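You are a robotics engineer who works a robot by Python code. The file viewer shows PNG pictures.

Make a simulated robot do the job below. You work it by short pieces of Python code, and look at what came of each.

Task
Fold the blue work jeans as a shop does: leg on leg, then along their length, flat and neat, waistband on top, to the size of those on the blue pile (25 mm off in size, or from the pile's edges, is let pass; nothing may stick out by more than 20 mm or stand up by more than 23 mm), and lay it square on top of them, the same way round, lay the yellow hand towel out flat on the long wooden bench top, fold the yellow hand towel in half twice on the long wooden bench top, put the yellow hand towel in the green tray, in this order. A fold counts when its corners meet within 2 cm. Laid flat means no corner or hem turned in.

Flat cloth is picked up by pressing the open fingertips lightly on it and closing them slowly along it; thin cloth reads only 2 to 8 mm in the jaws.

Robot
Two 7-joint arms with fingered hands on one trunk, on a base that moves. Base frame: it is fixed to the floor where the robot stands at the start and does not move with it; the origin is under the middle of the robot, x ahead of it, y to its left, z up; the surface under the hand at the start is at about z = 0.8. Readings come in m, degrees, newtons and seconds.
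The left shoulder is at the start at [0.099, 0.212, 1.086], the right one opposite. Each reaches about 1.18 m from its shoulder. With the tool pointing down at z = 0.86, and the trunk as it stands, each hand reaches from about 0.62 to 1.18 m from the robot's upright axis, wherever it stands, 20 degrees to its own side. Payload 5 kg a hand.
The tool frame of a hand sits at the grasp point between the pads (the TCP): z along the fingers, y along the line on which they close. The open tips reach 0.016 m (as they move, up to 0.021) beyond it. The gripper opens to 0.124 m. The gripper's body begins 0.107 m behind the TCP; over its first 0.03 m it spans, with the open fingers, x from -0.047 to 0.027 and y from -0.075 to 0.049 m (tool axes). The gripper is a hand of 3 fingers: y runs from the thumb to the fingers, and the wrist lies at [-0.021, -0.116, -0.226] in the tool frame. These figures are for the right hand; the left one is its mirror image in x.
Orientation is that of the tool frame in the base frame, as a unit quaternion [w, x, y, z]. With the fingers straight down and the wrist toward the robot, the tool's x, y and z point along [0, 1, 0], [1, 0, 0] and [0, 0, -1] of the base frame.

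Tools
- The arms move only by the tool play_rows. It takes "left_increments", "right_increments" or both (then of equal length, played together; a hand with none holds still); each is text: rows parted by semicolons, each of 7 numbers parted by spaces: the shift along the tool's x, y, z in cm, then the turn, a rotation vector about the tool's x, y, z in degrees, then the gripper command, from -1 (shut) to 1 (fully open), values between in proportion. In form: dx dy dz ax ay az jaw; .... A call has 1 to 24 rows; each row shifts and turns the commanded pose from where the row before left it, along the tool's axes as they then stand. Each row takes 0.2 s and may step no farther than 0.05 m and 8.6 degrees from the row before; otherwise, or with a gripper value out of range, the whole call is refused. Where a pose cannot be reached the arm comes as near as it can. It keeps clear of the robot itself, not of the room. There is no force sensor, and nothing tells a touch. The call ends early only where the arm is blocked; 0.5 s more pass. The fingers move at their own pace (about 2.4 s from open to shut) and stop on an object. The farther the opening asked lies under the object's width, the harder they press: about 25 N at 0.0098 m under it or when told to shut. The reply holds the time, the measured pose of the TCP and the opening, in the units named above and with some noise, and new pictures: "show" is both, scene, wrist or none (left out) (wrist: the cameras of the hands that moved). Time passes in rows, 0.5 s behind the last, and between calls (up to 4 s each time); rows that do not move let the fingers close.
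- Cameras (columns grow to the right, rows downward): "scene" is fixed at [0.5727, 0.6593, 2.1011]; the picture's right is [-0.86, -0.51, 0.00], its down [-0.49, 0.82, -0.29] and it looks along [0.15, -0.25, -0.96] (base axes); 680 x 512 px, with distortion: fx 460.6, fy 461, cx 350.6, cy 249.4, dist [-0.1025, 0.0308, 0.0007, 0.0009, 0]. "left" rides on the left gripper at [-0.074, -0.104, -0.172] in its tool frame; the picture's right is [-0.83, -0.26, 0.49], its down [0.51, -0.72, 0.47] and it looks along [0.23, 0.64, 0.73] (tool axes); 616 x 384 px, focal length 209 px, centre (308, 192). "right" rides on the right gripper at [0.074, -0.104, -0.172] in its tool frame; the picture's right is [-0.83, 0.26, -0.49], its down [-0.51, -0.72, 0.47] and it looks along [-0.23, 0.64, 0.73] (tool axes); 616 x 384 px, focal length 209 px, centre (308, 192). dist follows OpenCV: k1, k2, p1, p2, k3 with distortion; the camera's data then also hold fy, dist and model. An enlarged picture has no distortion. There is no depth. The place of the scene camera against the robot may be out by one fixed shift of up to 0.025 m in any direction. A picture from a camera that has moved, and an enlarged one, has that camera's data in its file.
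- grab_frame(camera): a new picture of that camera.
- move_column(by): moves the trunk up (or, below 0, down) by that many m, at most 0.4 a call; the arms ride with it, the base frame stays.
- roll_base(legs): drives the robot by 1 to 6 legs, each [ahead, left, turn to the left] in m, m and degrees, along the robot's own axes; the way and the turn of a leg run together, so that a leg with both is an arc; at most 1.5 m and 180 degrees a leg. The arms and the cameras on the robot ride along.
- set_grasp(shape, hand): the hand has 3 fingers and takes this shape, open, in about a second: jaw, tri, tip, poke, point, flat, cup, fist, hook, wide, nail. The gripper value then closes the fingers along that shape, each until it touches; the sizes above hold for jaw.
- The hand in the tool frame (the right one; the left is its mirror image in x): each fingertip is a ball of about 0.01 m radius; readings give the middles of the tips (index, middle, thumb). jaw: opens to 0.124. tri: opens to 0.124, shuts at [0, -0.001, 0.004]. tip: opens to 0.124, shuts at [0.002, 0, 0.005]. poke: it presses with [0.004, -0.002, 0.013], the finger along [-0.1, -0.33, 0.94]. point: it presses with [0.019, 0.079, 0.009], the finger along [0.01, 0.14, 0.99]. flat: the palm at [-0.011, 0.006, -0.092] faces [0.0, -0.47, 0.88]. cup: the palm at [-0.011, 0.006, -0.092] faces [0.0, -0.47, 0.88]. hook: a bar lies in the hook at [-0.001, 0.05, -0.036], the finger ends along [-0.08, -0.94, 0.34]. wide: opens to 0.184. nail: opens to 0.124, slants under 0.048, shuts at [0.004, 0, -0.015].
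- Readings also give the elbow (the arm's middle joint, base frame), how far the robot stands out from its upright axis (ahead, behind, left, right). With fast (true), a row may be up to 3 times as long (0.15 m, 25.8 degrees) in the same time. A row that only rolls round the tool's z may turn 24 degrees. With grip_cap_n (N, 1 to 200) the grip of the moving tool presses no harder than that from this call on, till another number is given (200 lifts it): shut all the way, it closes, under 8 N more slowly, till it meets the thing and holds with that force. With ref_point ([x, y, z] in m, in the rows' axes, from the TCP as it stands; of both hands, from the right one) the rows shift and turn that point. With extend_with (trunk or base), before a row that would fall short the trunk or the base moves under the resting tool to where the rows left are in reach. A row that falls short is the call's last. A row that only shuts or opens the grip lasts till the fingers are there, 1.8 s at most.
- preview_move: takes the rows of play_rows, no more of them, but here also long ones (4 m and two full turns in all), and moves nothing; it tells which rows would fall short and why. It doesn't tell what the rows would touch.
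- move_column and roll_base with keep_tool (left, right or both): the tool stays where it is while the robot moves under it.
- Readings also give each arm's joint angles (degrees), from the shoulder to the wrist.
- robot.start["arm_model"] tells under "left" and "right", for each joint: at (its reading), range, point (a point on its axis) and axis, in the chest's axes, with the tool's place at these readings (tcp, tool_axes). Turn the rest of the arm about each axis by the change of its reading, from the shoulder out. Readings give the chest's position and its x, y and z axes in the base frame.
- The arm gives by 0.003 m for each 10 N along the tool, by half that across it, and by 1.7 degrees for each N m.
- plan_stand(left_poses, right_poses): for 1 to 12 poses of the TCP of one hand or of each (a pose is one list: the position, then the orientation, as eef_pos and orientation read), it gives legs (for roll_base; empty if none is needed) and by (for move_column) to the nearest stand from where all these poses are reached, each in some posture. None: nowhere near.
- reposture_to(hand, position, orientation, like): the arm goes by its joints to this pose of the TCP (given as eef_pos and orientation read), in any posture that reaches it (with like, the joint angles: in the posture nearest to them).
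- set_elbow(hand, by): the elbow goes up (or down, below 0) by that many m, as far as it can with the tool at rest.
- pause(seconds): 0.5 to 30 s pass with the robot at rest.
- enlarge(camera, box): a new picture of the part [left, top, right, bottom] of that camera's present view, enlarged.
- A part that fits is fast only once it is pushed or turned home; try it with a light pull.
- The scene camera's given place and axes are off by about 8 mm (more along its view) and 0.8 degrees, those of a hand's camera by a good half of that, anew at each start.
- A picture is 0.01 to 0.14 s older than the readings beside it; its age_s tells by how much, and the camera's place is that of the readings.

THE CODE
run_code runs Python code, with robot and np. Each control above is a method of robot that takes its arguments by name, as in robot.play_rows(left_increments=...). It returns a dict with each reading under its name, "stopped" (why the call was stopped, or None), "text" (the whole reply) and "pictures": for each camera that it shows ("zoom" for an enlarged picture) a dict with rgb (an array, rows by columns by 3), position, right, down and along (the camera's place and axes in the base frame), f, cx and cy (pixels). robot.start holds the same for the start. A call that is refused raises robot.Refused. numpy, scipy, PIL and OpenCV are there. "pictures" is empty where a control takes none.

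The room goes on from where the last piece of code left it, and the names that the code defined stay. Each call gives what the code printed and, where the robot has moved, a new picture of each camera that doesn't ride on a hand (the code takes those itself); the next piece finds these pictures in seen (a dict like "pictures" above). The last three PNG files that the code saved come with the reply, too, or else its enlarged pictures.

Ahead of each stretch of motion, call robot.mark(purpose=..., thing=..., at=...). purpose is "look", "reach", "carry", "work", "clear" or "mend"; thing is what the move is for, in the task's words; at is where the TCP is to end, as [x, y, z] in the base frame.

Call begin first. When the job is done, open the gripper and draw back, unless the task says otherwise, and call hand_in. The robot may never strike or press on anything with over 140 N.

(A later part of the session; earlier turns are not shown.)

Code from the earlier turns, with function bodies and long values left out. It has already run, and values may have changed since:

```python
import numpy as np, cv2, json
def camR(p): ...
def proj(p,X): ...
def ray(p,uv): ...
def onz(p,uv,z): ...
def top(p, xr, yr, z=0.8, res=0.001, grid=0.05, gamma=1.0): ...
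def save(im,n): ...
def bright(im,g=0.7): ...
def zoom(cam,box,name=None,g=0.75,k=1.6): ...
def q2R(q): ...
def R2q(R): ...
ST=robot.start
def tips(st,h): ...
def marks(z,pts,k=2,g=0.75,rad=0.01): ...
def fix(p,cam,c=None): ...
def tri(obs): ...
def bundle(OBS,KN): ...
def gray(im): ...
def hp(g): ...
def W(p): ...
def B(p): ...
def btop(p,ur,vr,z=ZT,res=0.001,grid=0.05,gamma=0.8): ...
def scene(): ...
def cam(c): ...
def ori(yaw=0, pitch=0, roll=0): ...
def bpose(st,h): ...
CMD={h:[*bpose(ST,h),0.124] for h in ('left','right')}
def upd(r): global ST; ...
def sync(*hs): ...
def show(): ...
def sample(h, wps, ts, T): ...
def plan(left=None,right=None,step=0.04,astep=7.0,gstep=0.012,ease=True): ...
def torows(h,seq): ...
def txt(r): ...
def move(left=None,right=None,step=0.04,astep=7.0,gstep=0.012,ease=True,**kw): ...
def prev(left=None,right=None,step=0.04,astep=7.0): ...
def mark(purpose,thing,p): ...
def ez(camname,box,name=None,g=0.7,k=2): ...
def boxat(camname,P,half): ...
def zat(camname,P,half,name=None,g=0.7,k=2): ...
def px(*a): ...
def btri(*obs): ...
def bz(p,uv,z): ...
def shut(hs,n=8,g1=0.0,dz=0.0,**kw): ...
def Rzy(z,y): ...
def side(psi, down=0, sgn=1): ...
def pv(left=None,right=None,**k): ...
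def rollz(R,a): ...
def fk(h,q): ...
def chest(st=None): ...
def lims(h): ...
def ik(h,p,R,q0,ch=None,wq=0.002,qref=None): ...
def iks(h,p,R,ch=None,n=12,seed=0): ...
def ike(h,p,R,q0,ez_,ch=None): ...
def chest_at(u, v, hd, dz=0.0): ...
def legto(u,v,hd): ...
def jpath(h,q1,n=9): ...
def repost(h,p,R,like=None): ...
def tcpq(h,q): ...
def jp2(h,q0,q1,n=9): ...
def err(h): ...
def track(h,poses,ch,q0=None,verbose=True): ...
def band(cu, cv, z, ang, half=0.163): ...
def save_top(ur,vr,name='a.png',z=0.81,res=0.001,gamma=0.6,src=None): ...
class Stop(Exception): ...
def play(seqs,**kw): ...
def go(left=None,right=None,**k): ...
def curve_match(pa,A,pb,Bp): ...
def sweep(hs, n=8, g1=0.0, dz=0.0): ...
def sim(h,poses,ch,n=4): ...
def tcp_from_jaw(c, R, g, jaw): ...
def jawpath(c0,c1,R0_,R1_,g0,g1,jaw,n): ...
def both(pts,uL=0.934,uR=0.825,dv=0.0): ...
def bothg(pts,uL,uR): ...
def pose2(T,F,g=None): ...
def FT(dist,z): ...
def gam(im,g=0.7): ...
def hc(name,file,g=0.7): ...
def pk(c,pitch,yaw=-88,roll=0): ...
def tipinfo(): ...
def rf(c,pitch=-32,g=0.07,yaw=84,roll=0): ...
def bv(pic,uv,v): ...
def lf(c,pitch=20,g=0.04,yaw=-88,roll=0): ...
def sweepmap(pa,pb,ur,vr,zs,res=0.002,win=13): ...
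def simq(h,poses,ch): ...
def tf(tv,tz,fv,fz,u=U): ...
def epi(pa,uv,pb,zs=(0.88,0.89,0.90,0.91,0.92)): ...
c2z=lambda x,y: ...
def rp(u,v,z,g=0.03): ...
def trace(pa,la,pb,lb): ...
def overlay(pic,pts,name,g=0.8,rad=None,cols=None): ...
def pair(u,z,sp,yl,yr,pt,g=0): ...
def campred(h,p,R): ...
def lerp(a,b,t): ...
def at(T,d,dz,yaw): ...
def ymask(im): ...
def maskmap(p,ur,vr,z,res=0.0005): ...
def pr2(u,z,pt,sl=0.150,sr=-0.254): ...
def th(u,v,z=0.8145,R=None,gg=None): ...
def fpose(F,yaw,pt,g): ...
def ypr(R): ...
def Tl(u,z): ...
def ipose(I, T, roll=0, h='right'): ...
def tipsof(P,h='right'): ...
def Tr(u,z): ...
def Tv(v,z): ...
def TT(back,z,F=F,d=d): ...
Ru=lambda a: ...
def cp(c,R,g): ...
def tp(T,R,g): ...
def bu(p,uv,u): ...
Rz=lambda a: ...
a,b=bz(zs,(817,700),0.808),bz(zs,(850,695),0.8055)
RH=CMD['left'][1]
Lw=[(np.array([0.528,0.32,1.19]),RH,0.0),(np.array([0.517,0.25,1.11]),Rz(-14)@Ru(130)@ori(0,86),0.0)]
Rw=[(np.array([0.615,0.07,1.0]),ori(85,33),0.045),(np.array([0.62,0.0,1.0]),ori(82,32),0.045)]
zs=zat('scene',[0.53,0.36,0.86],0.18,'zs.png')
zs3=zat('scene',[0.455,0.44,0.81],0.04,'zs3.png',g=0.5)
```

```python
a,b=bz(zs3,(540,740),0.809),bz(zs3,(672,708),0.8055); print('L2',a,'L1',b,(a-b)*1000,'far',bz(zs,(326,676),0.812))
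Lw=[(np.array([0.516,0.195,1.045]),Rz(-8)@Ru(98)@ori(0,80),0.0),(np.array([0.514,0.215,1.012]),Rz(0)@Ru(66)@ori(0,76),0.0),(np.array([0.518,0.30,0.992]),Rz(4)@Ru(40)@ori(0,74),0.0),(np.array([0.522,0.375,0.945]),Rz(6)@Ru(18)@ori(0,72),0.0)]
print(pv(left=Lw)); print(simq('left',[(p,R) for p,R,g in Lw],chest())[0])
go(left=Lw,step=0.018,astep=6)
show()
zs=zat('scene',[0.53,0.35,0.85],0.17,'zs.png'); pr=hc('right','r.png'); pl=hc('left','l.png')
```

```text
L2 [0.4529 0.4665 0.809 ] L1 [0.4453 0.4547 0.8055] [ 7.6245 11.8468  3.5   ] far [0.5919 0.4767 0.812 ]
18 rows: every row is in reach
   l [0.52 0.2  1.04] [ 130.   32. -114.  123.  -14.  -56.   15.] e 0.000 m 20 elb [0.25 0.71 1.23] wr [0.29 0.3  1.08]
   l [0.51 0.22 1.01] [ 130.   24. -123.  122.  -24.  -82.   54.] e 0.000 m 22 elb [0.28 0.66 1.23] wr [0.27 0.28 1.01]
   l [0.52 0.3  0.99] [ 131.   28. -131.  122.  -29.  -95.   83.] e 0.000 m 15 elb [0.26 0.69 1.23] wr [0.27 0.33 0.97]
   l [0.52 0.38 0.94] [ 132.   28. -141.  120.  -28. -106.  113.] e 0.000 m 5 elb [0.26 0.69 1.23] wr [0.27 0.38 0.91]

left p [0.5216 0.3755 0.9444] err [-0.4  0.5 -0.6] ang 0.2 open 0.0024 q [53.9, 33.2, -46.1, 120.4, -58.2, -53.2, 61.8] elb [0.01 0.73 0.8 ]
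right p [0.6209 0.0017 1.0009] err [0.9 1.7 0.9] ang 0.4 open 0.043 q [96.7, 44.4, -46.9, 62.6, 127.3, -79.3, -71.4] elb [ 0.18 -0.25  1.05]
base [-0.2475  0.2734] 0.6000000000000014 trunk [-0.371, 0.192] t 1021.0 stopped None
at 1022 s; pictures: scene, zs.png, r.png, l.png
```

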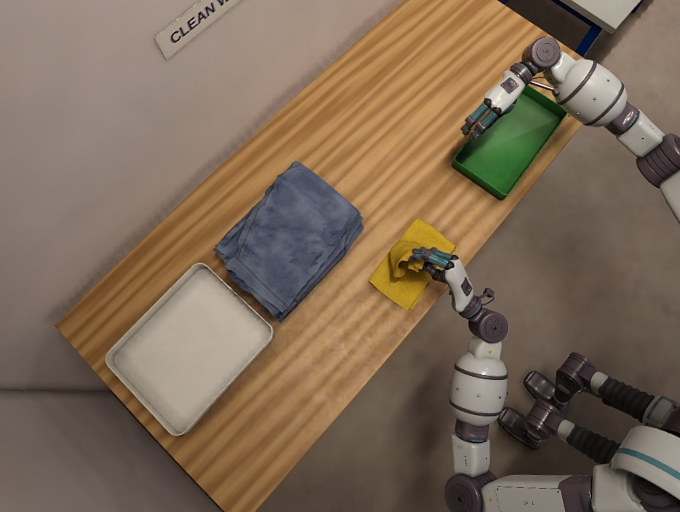

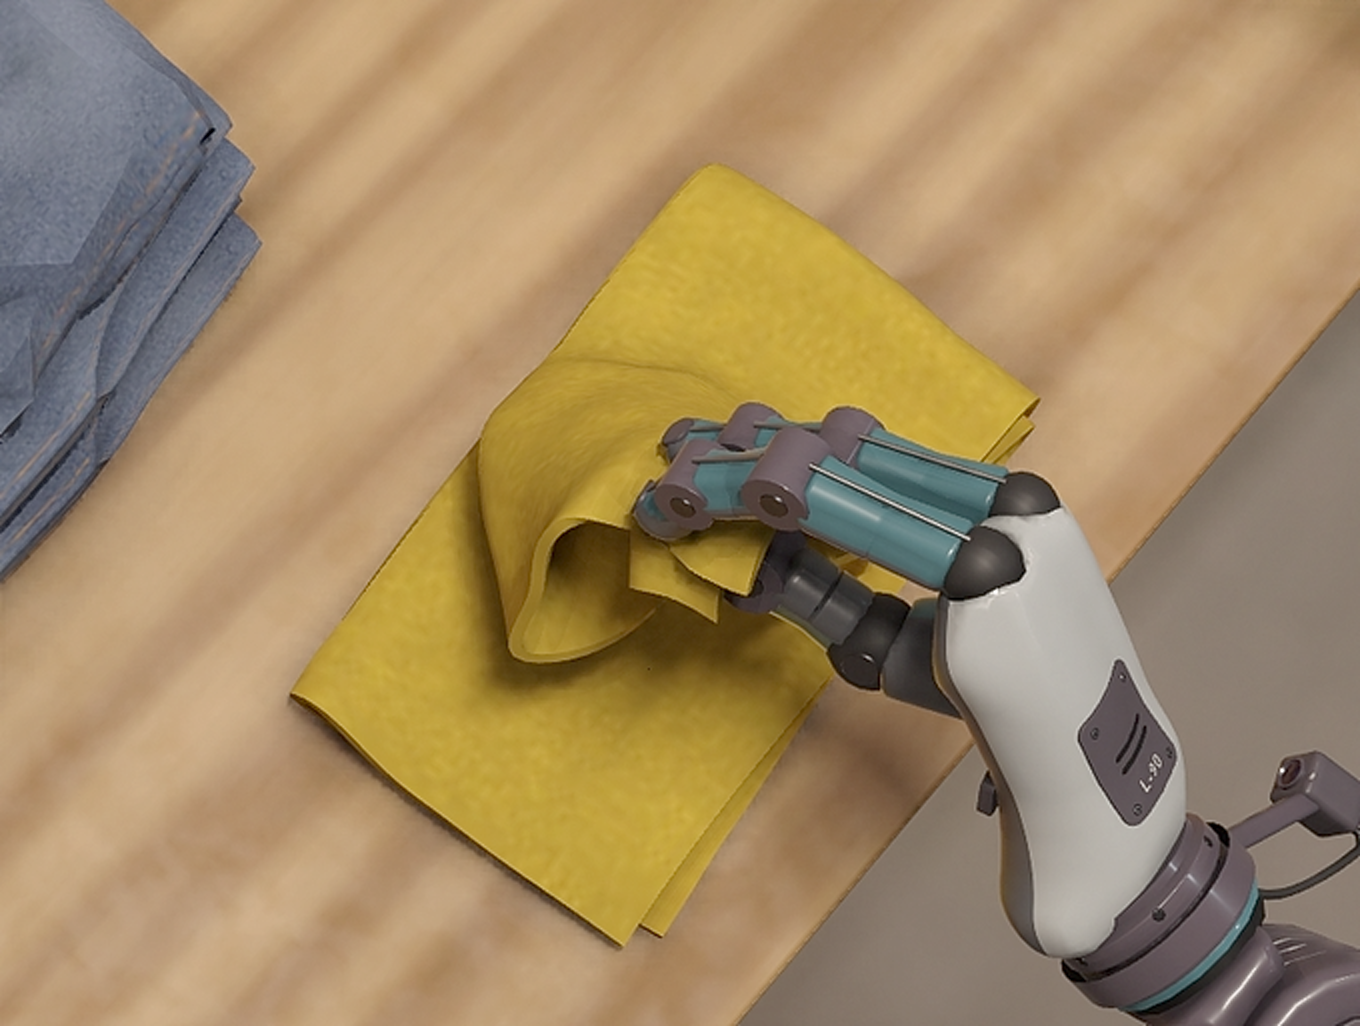

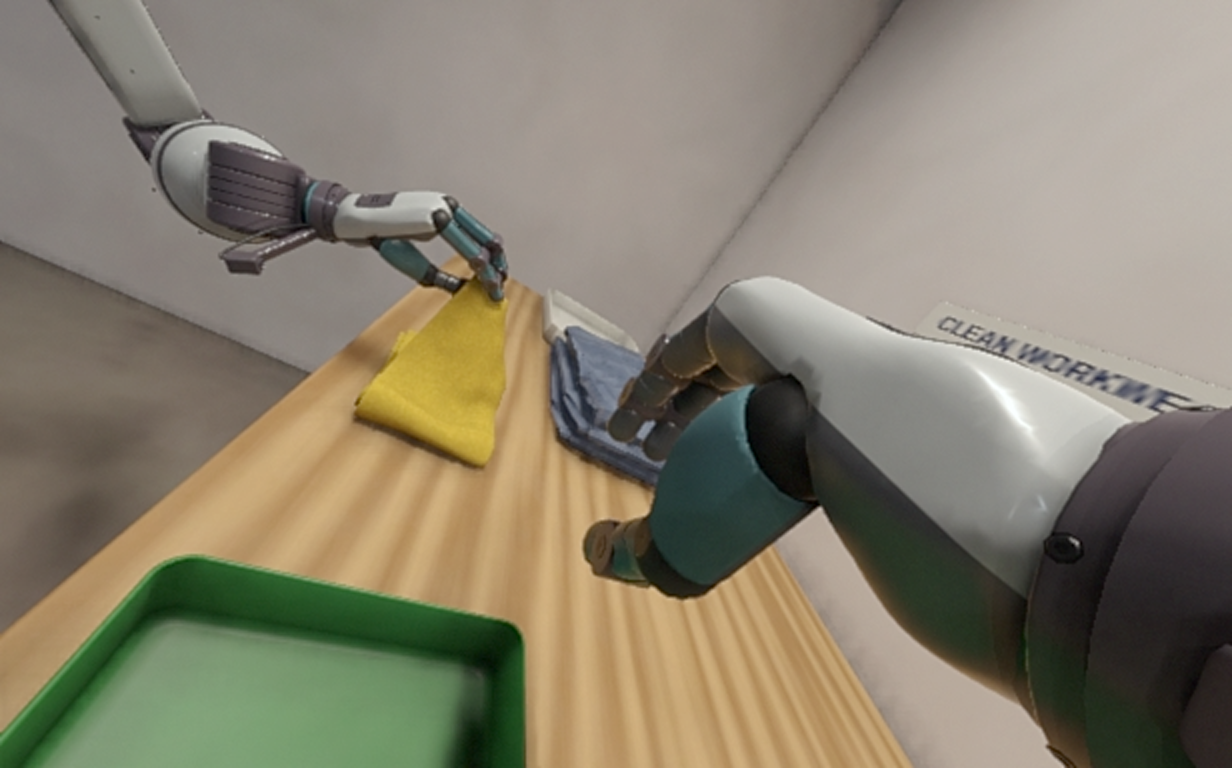

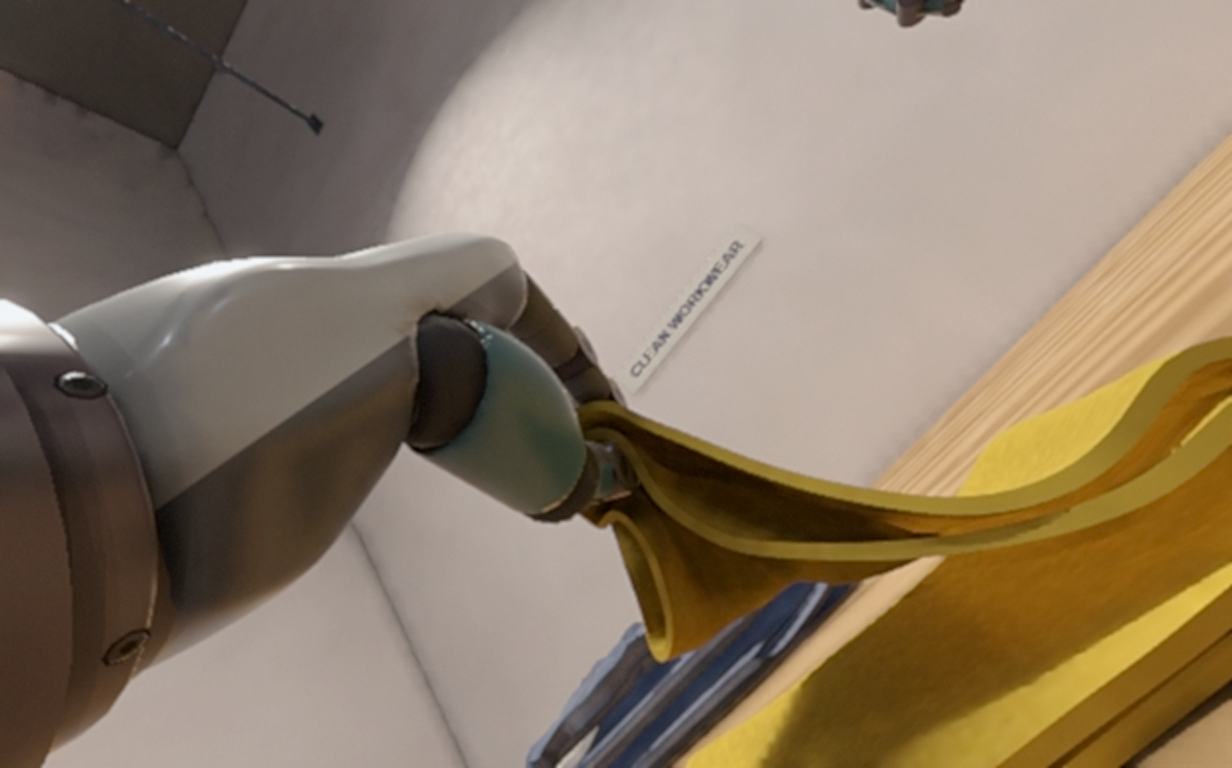

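```python
print('tip',btri((zs,(520,655)),(pl,(662,658))))
print('fold hem',btri((zs,(1038,402)),(pr,(356,405))),'fold far',btri((zs,(712,166)),(pr,(487,455))))
print('kink',btri((zs,(490,415)),(pr,(505,385))))
print('L2',bz(zs,(623,945),0.809),'L1',bz(zs,(662,936),0.8055),'far',bz(zs,(290,693),0.812))
print('L4',bz(zs,(750,593),0.945),'L3',bz(zs,(716,622),0.938)); print(np.array([B(t) for t in tips(ST,'left')]))
zs3=zat('scene',[0.52,0.39,0.93],0.05,'zs3.png',g=0.5); zl=zat('left',[0.52,0.385,0.91],0.07,'zl.png',g=0.5)
```

```text
tip (array([0.5386, 0.4272, 0.8653]), [array([-0., -1.]), array([-0.,  0.])])
fold hem (array([0.4658, 0.2285, 0.8222]), [array([2., 1.]), array([1., 0.])]) fold far (array([0.6039, 0.2366, 0.822 ]), [array([3., 4.]), array([2., 1.])])
kink (array([0.5998, 0.3661, 0.8475]), [array([3., 3.]), array([1., 0.])])
L2 [0.4534 0.4663 0.809 ] L1 [0.4457 0.4545 0.8055] far [0.5926 0.4761 0.812 ]
L4 [0.4917 0.3854 0.945 ] L3 [0.4941 0.3974 0.938 ]
[[0.5312 0.3666 0.9514]
 [0.5254 0.3882 0.9566]
 [0.5211 0.3785 0.9361]]
at 1022 s; pictures: zs3.png, zl.png
```

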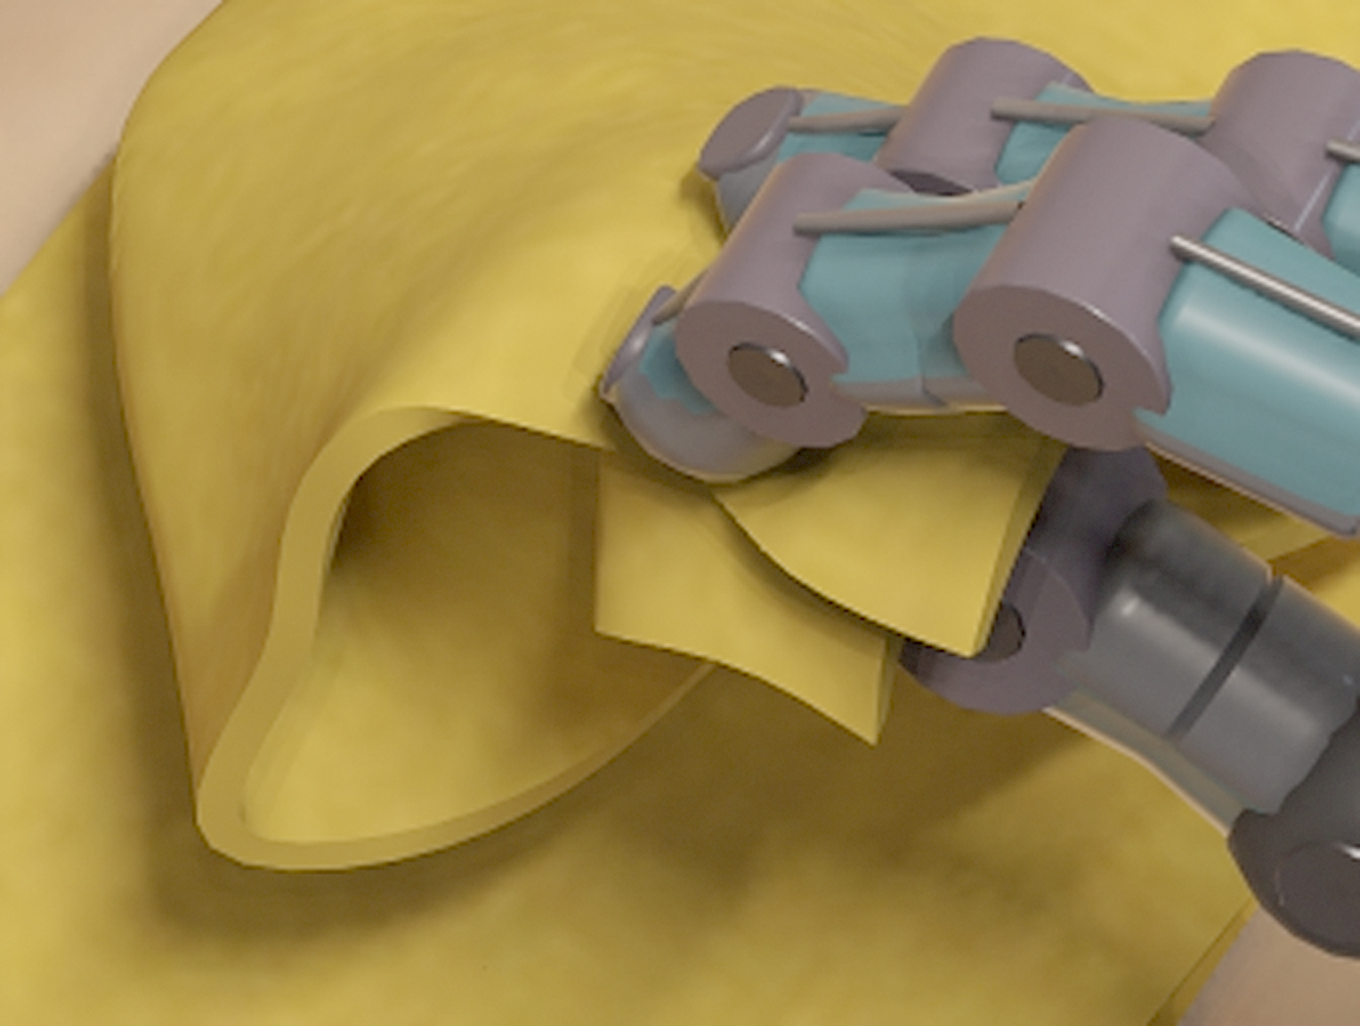

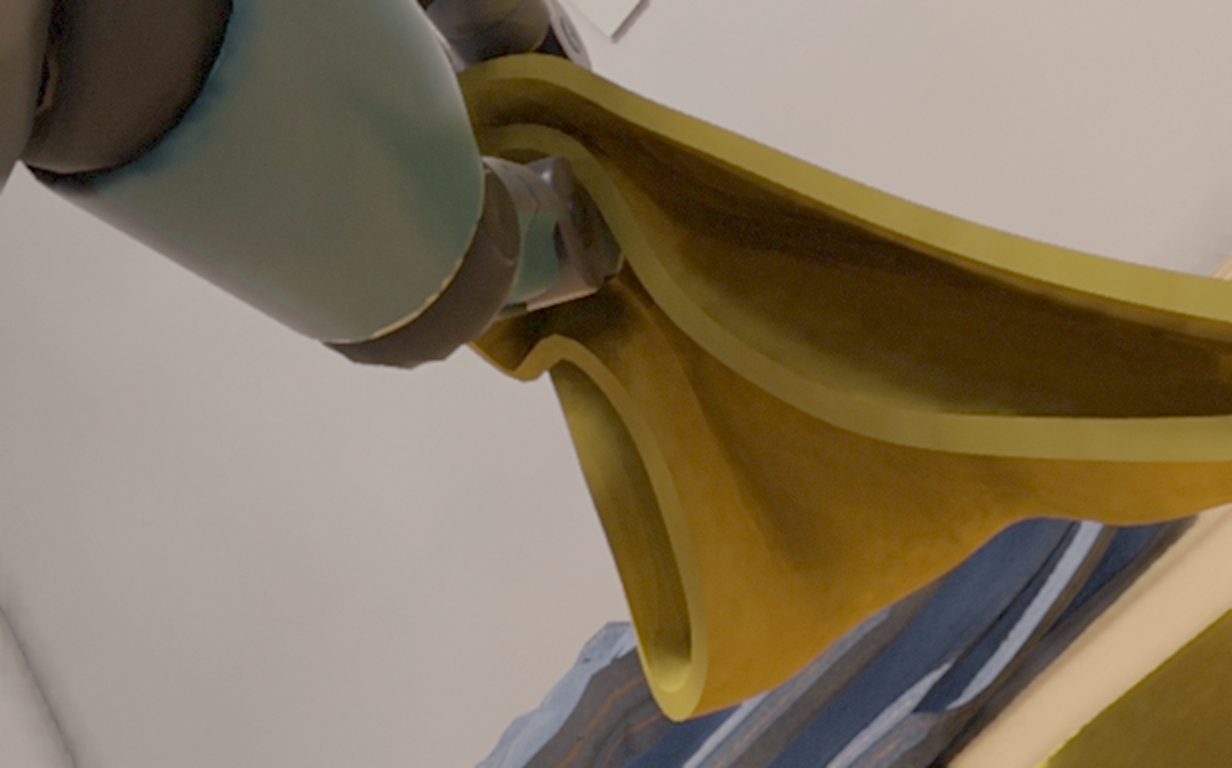

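```python
Lw=[(np.array([0.508,0.402,0.908]),Rz(6)@Ru(10)@ori(0,70),0.0),(np.array([0.488,0.428,0.872]),Rz(6)@Ru(4)@ori(0,62),0.0)]
print(pv(left=Lw))
go(left=Lw,step=0.008,astep=4)
show()
zs=zat('scene',[0.53,0.36,0.83],0.15,'zs.png'); pl=hc('left','l.png'); zr=zat('right',[0.54,0.35,0.83],0.13,'zr.png')
```

```text
4 rows: every row is in reach
left p [0.4863 0.4281 0.8718] err [-1.7  0.1 -0.2] ang 0.2 open 0.0023 q [44.3, 36.6, -40.9, 122.8, -54.2, -55.9, 74.9] elb [-0.06  0.75  0.8 ]
right p [0.6208 0.0019 1.001 ] err [0.8 1.9 1. ] ang 0.4 open 0.043 q [96.6, 44.4, -46.9, 62.6, 127.3, -79.3, -71.4] elb [ 0.18 -0.25  1.05]
base [-0.2475  0.2734] 0.6000000000000014 trunk [-0.371, 0.192] t 1025.2 stopped None
at 1025 s; pictures: scene, zs.png, l.png, zr.png
```

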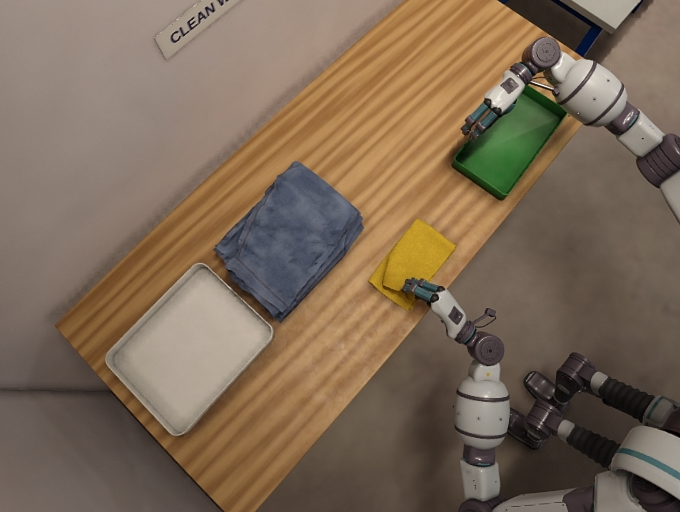

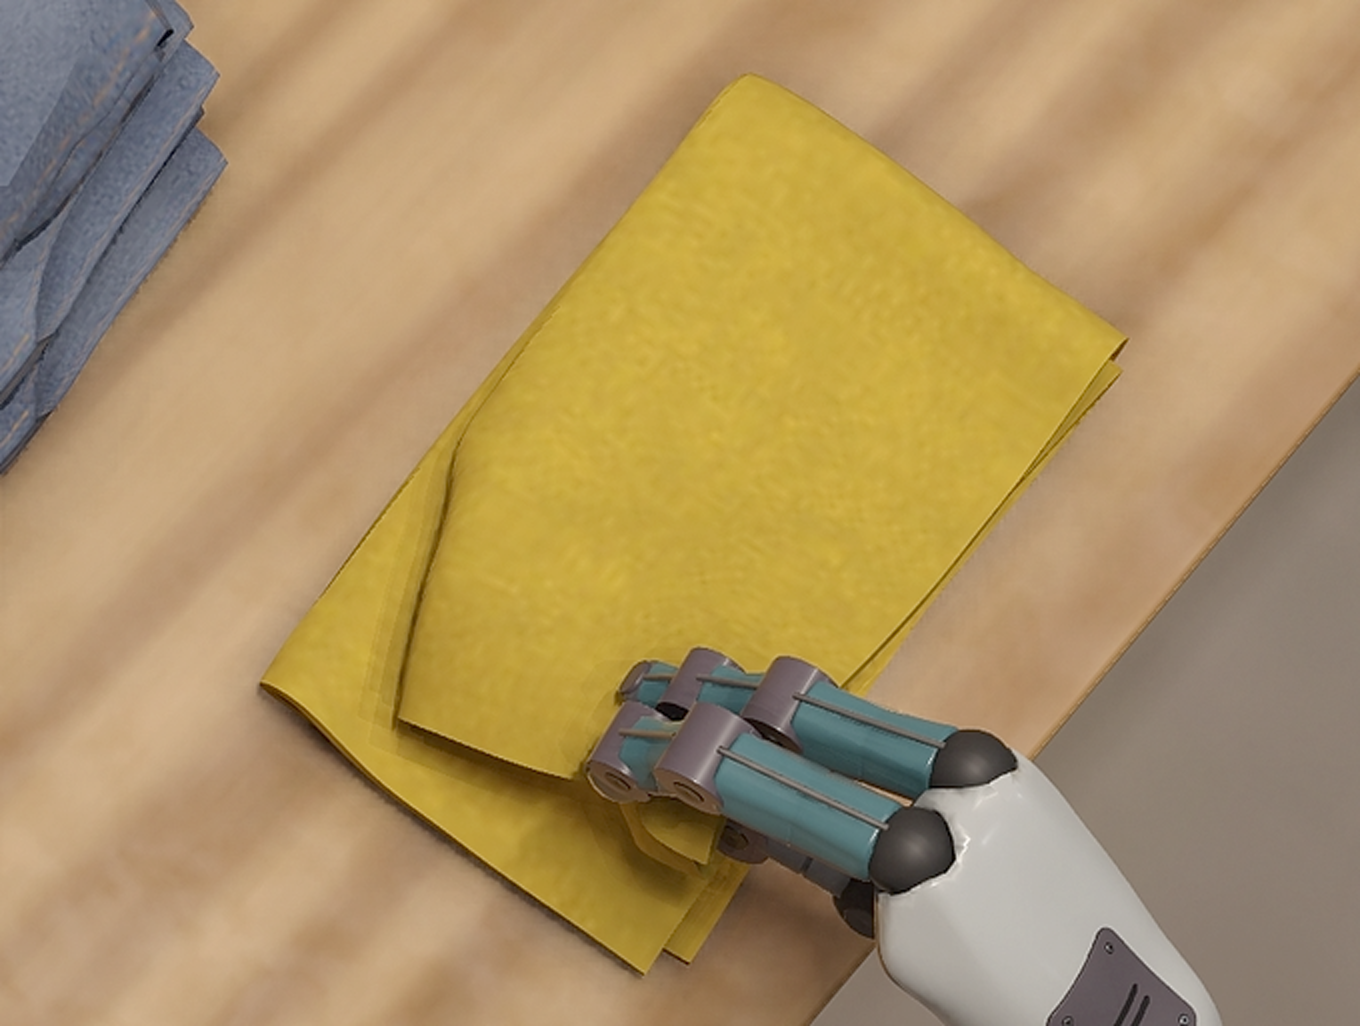

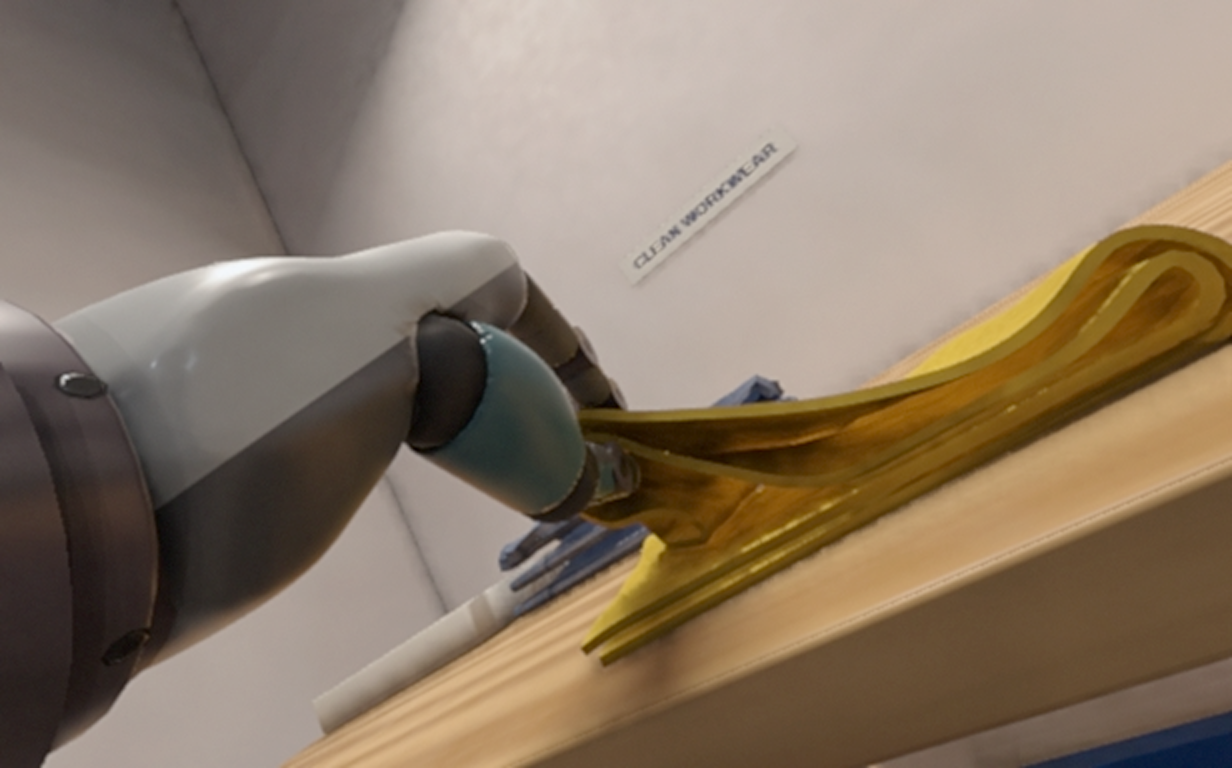

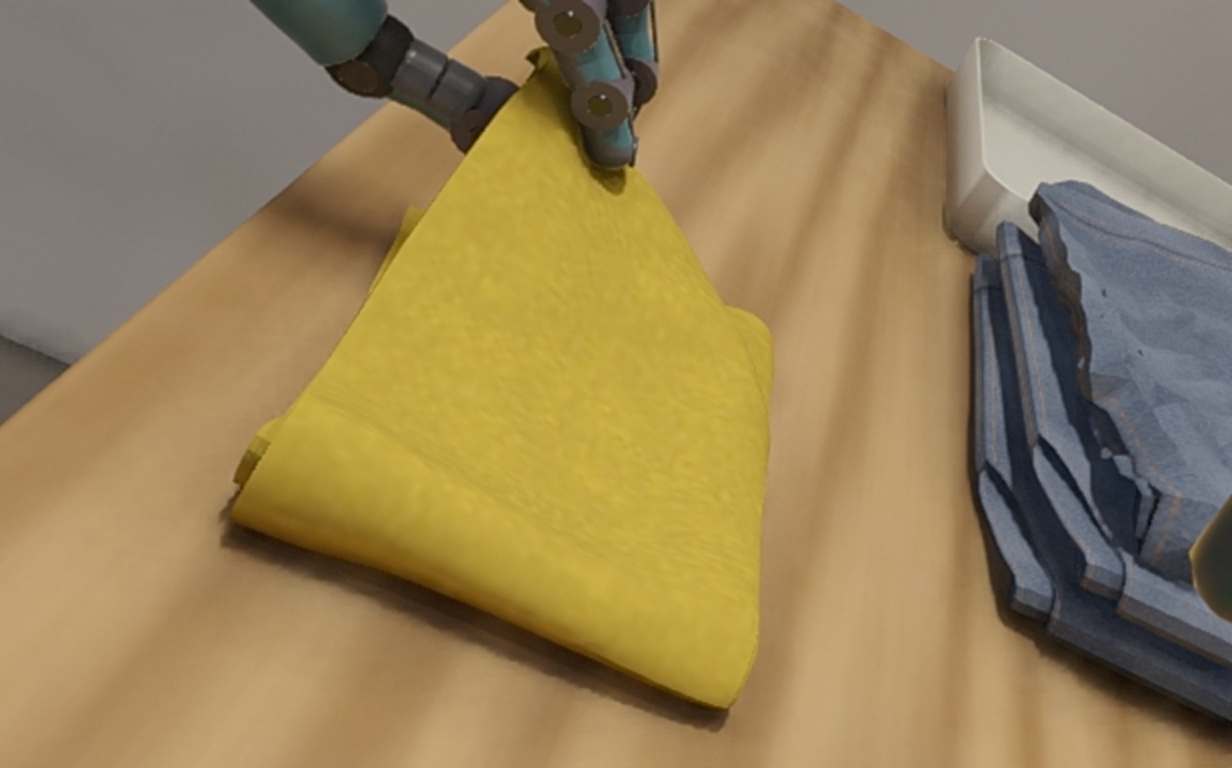

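```python
zl=zat('left',[0.53,0.445,0.835],0.05,'zl.png',g=0.45); zs3=zat('scene',[0.545,0.45,0.83],0.06,'zs3.png',g=0.5)
print('top far',bz(zs,(400,718),0.822),'lower far',bz(zs,(260,685),0.812),'L2',bz(zs,(643,973),0.809),'L1',bz(zs,(688,962),0.8055))
print('fold hem',bz(zs,(1128,342),0.82),'fold far',bz(zs,(748,74),0.82))
print('L4',bz(zs,(707,864),0.878),'L3',bz(zs,(698,874),0.868))
```

```text
top far [0.5538 0.4591 0.822 ] lower far [0.5918 0.4768 0.812 ] L2 [0.4535 0.4666 0.809 ] L1 [0.4459 0.4547 0.8055]
fold hem [0.4663 0.2258 0.82  ] fold far [0.6055 0.2354 0.82  ]
L4 [0.4587 0.4461 0.878 ] L3 [0.4589 0.4476 0.868 ]
at 1025 s; pictures: zl.png, zs3.png
```

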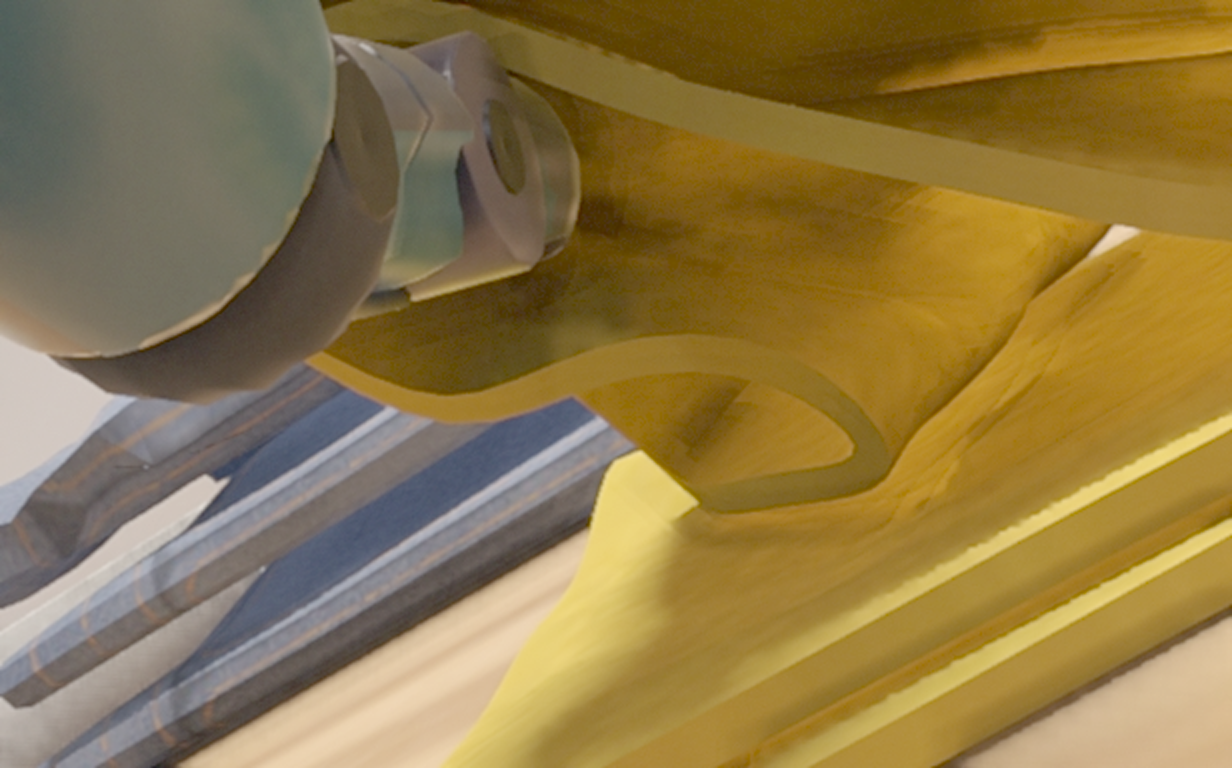

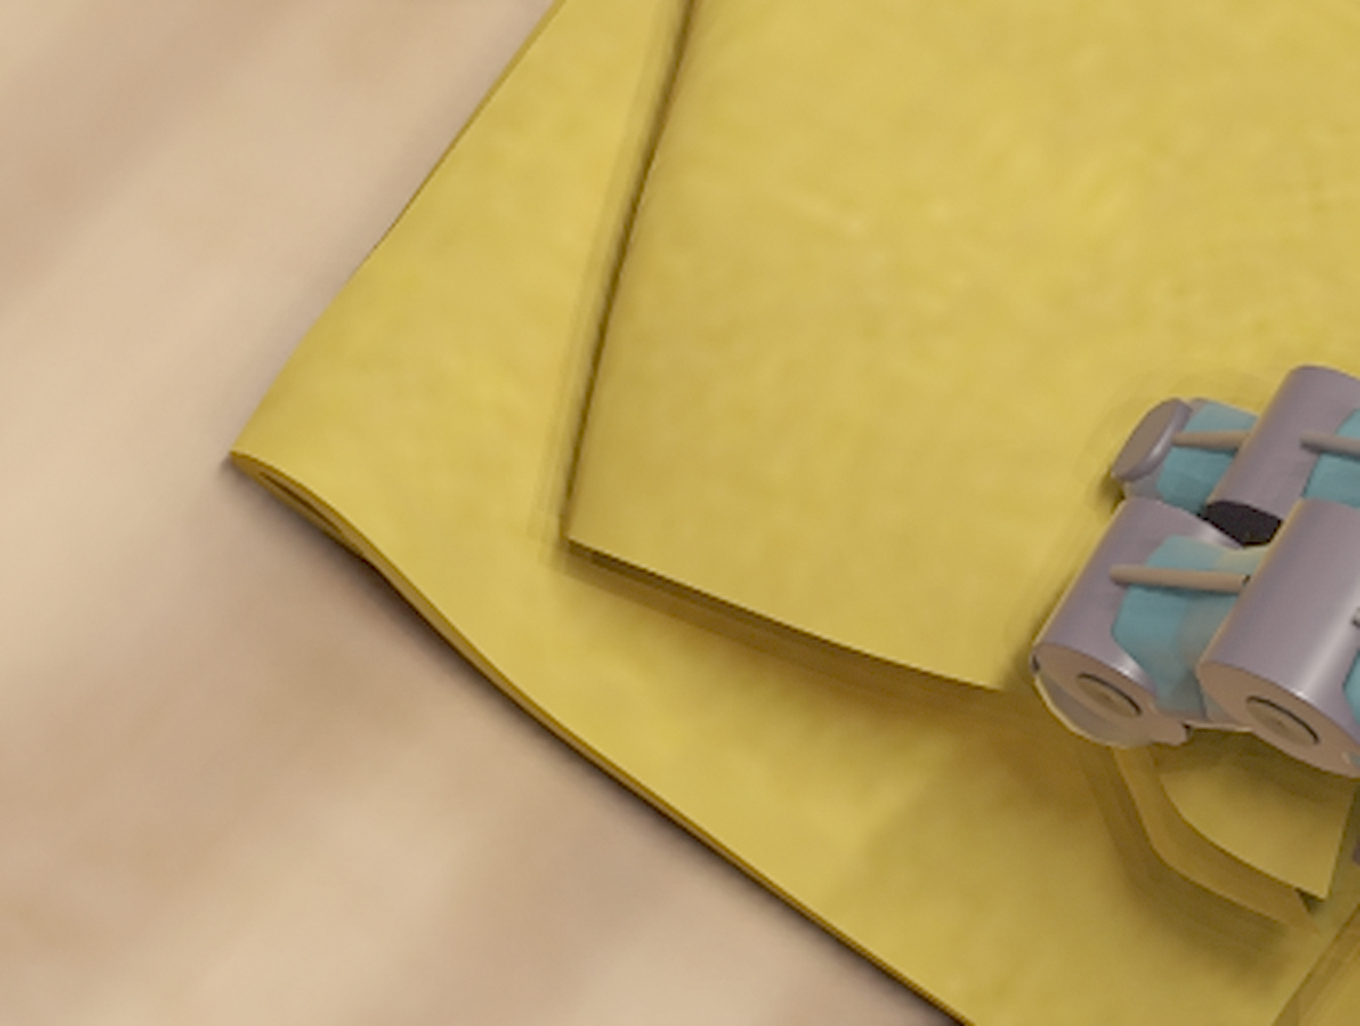

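```python
mark('mend','yellow hand towel, far corner of the top half',[0.487,0.44,0.85])
R6=Rz(4)@Ru(6)@ori(0,70)
Lw=[(np.array([0.50,0.412,0.915]),Rz(6)@Ru(10)@ori(0,72),0.0),(np.array([0.535,0.405,0.925]),Rz(0)@Ru(10)@ori(0,76),0.0),(np.array([0.566,0.412,0.912]),Rz(-6)@Ru(8)@ori(0,76),0.0),(np.array([0.566,0.422,0.888]),Rz(-6)@Ru(6)@ori(0,72),0.0)]
print(pv(left=Lw))
go(left=Lw,step=0.01,astep=4)
show()
zs=zat('scene',[0.55,0.36,0.83],0.15,'zs.png'); pl=hc('left','l.png'); zr=zat('right',[0.56,0.35,0.83],0.13,'zr.png')
```

```text
6 rows: every row is in reach
left p [0.5651 0.4217 0.8875] err [-0.9 -0.3 -0.5] ang 0.3 open 0.0024 q [51.8, 38.9, -42.4, 109.9, -70.1, -38.0, 97.4] elb [-0.01  0.76  0.83]
right p [0.6209 0.0016 1.0012] err [0.9 1.6 1.2] ang 0.4 open 0.043 q [96.7, 44.4, -46.9, 62.6, 127.3, -79.3, -71.4] elb [ 0.18 -0.25  1.05]
base [-0.2475  0.2734] 0.6000000000000014 trunk [-0.371, 0.192] t 1029.0 stopped None
at 1029 s; pictures: scene, zs.png, l.png, zr.png
```

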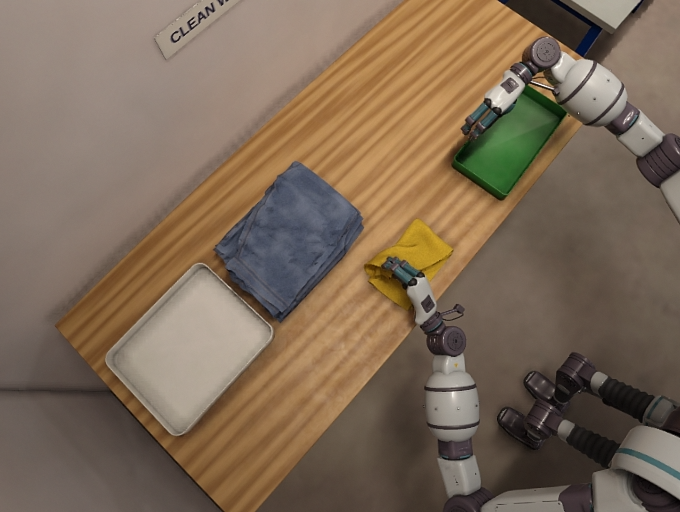

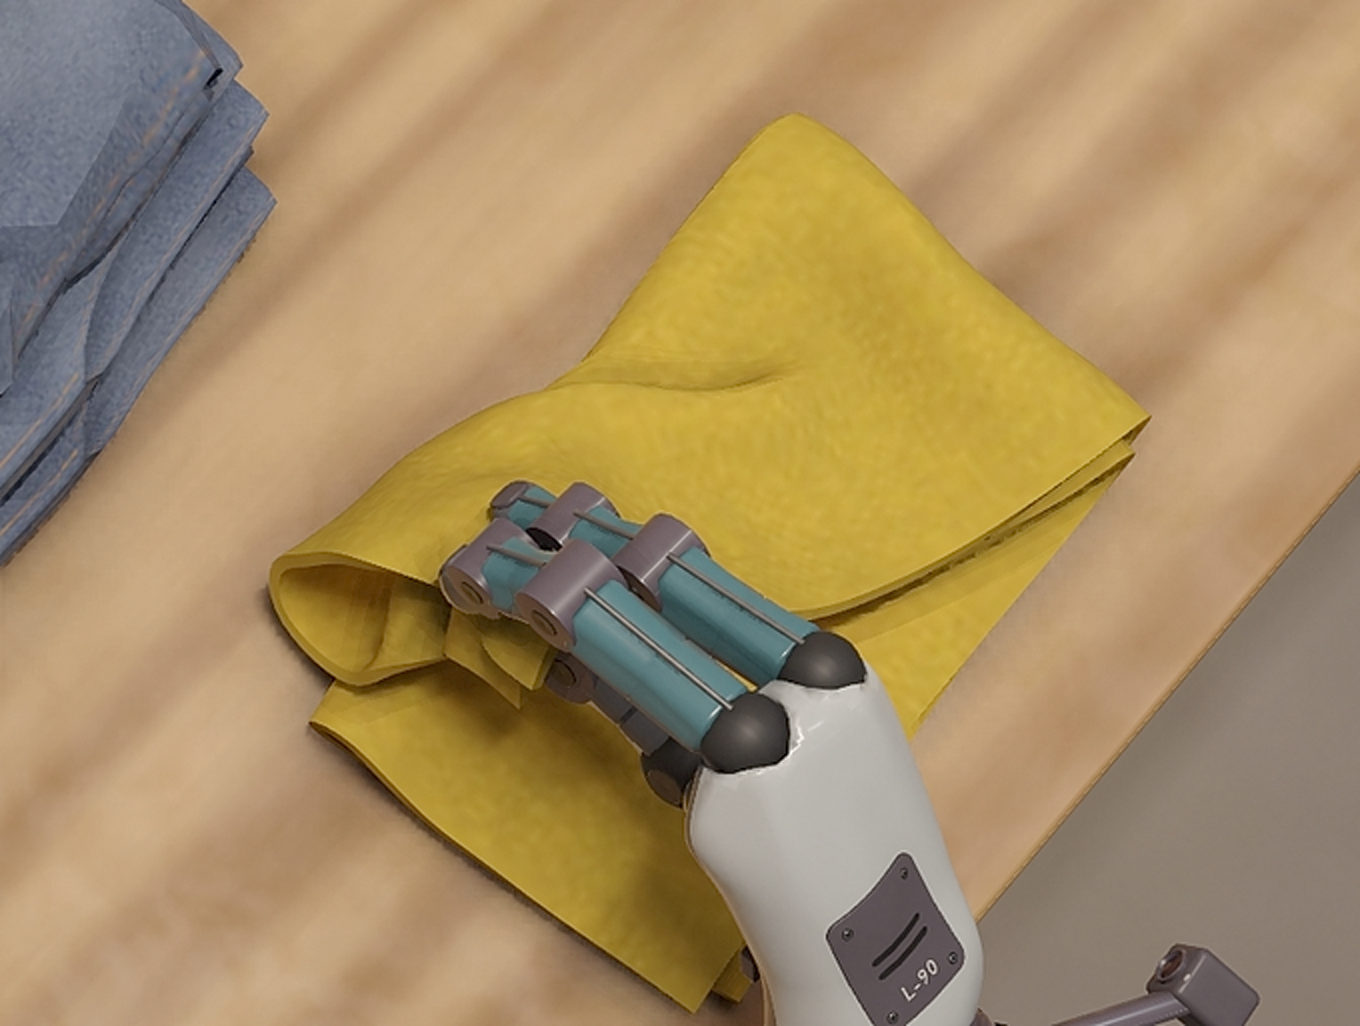

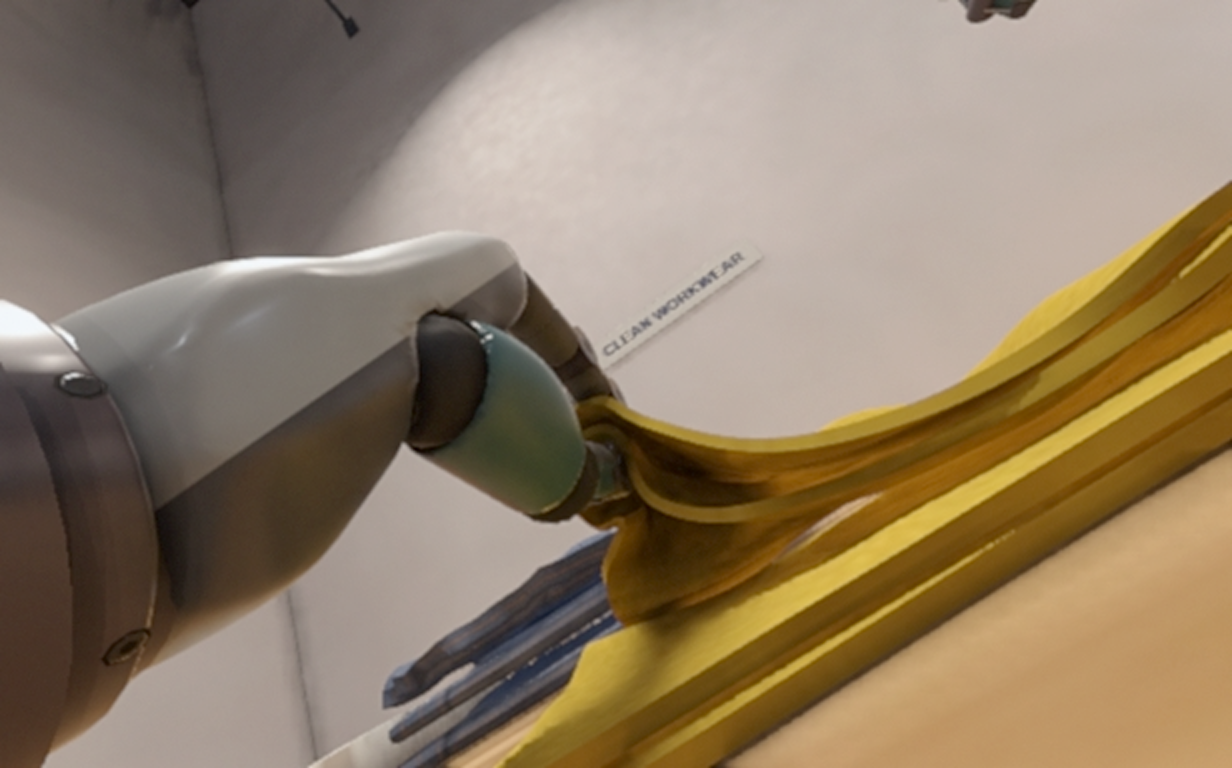

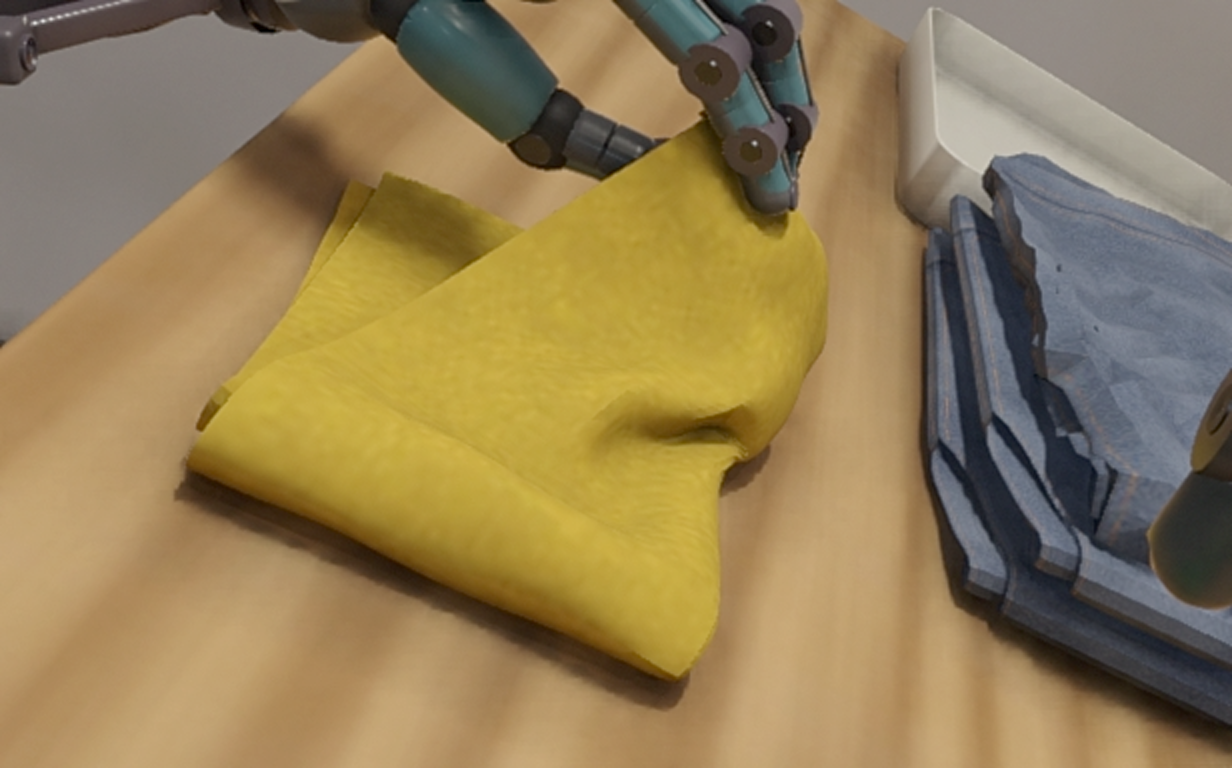

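```python
Lw=[(np.array([0.535,0.428,0.870]),Rz(0)@Ru(4)@ori(0,66),0.0),(np.array([0.495,0.438,0.848]),Rz(6)@Ru(2)@ori(0,55),0.0)]
print(pv(left=Lw))
go(left=Lw,step=0.007,astep=3)
show()
zs=zat('scene',[0.53,0.36,0.83],0.15,'zs.png'); zl=zat('left',[0.50,0.43,0.83],0.08,'zl.png',g=0.5); zr=zat('right',[0.54,0.35,0.83],0.13,'zr.png')
```

```text
5 rows: every row is in reach
left p [0.4957 0.438  0.8488] err [0.7 0.  0.8] ang 0.4 open 0.0024 q [46.8, 38.4, -42.3, 122.3, -44.5, -59.0, 73.6] elb [-0.04  0.76  0.81]
right p [0.6209 0.0018 1.001 ] err [0.9 1.8 1. ] ang 0.4 open 0.043 q [96.7, 44.4, -46.9, 62.6, 127.3, -79.3, -71.4] elb [ 0.18 -0.25  1.05]
base [-0.2475  0.2734] 0.6000000000000014 trunk [-0.371, 0.192] t 1032.0 stopped None
at 1032 s; pictures: scene, zs.png, zl.png, zr.png
```

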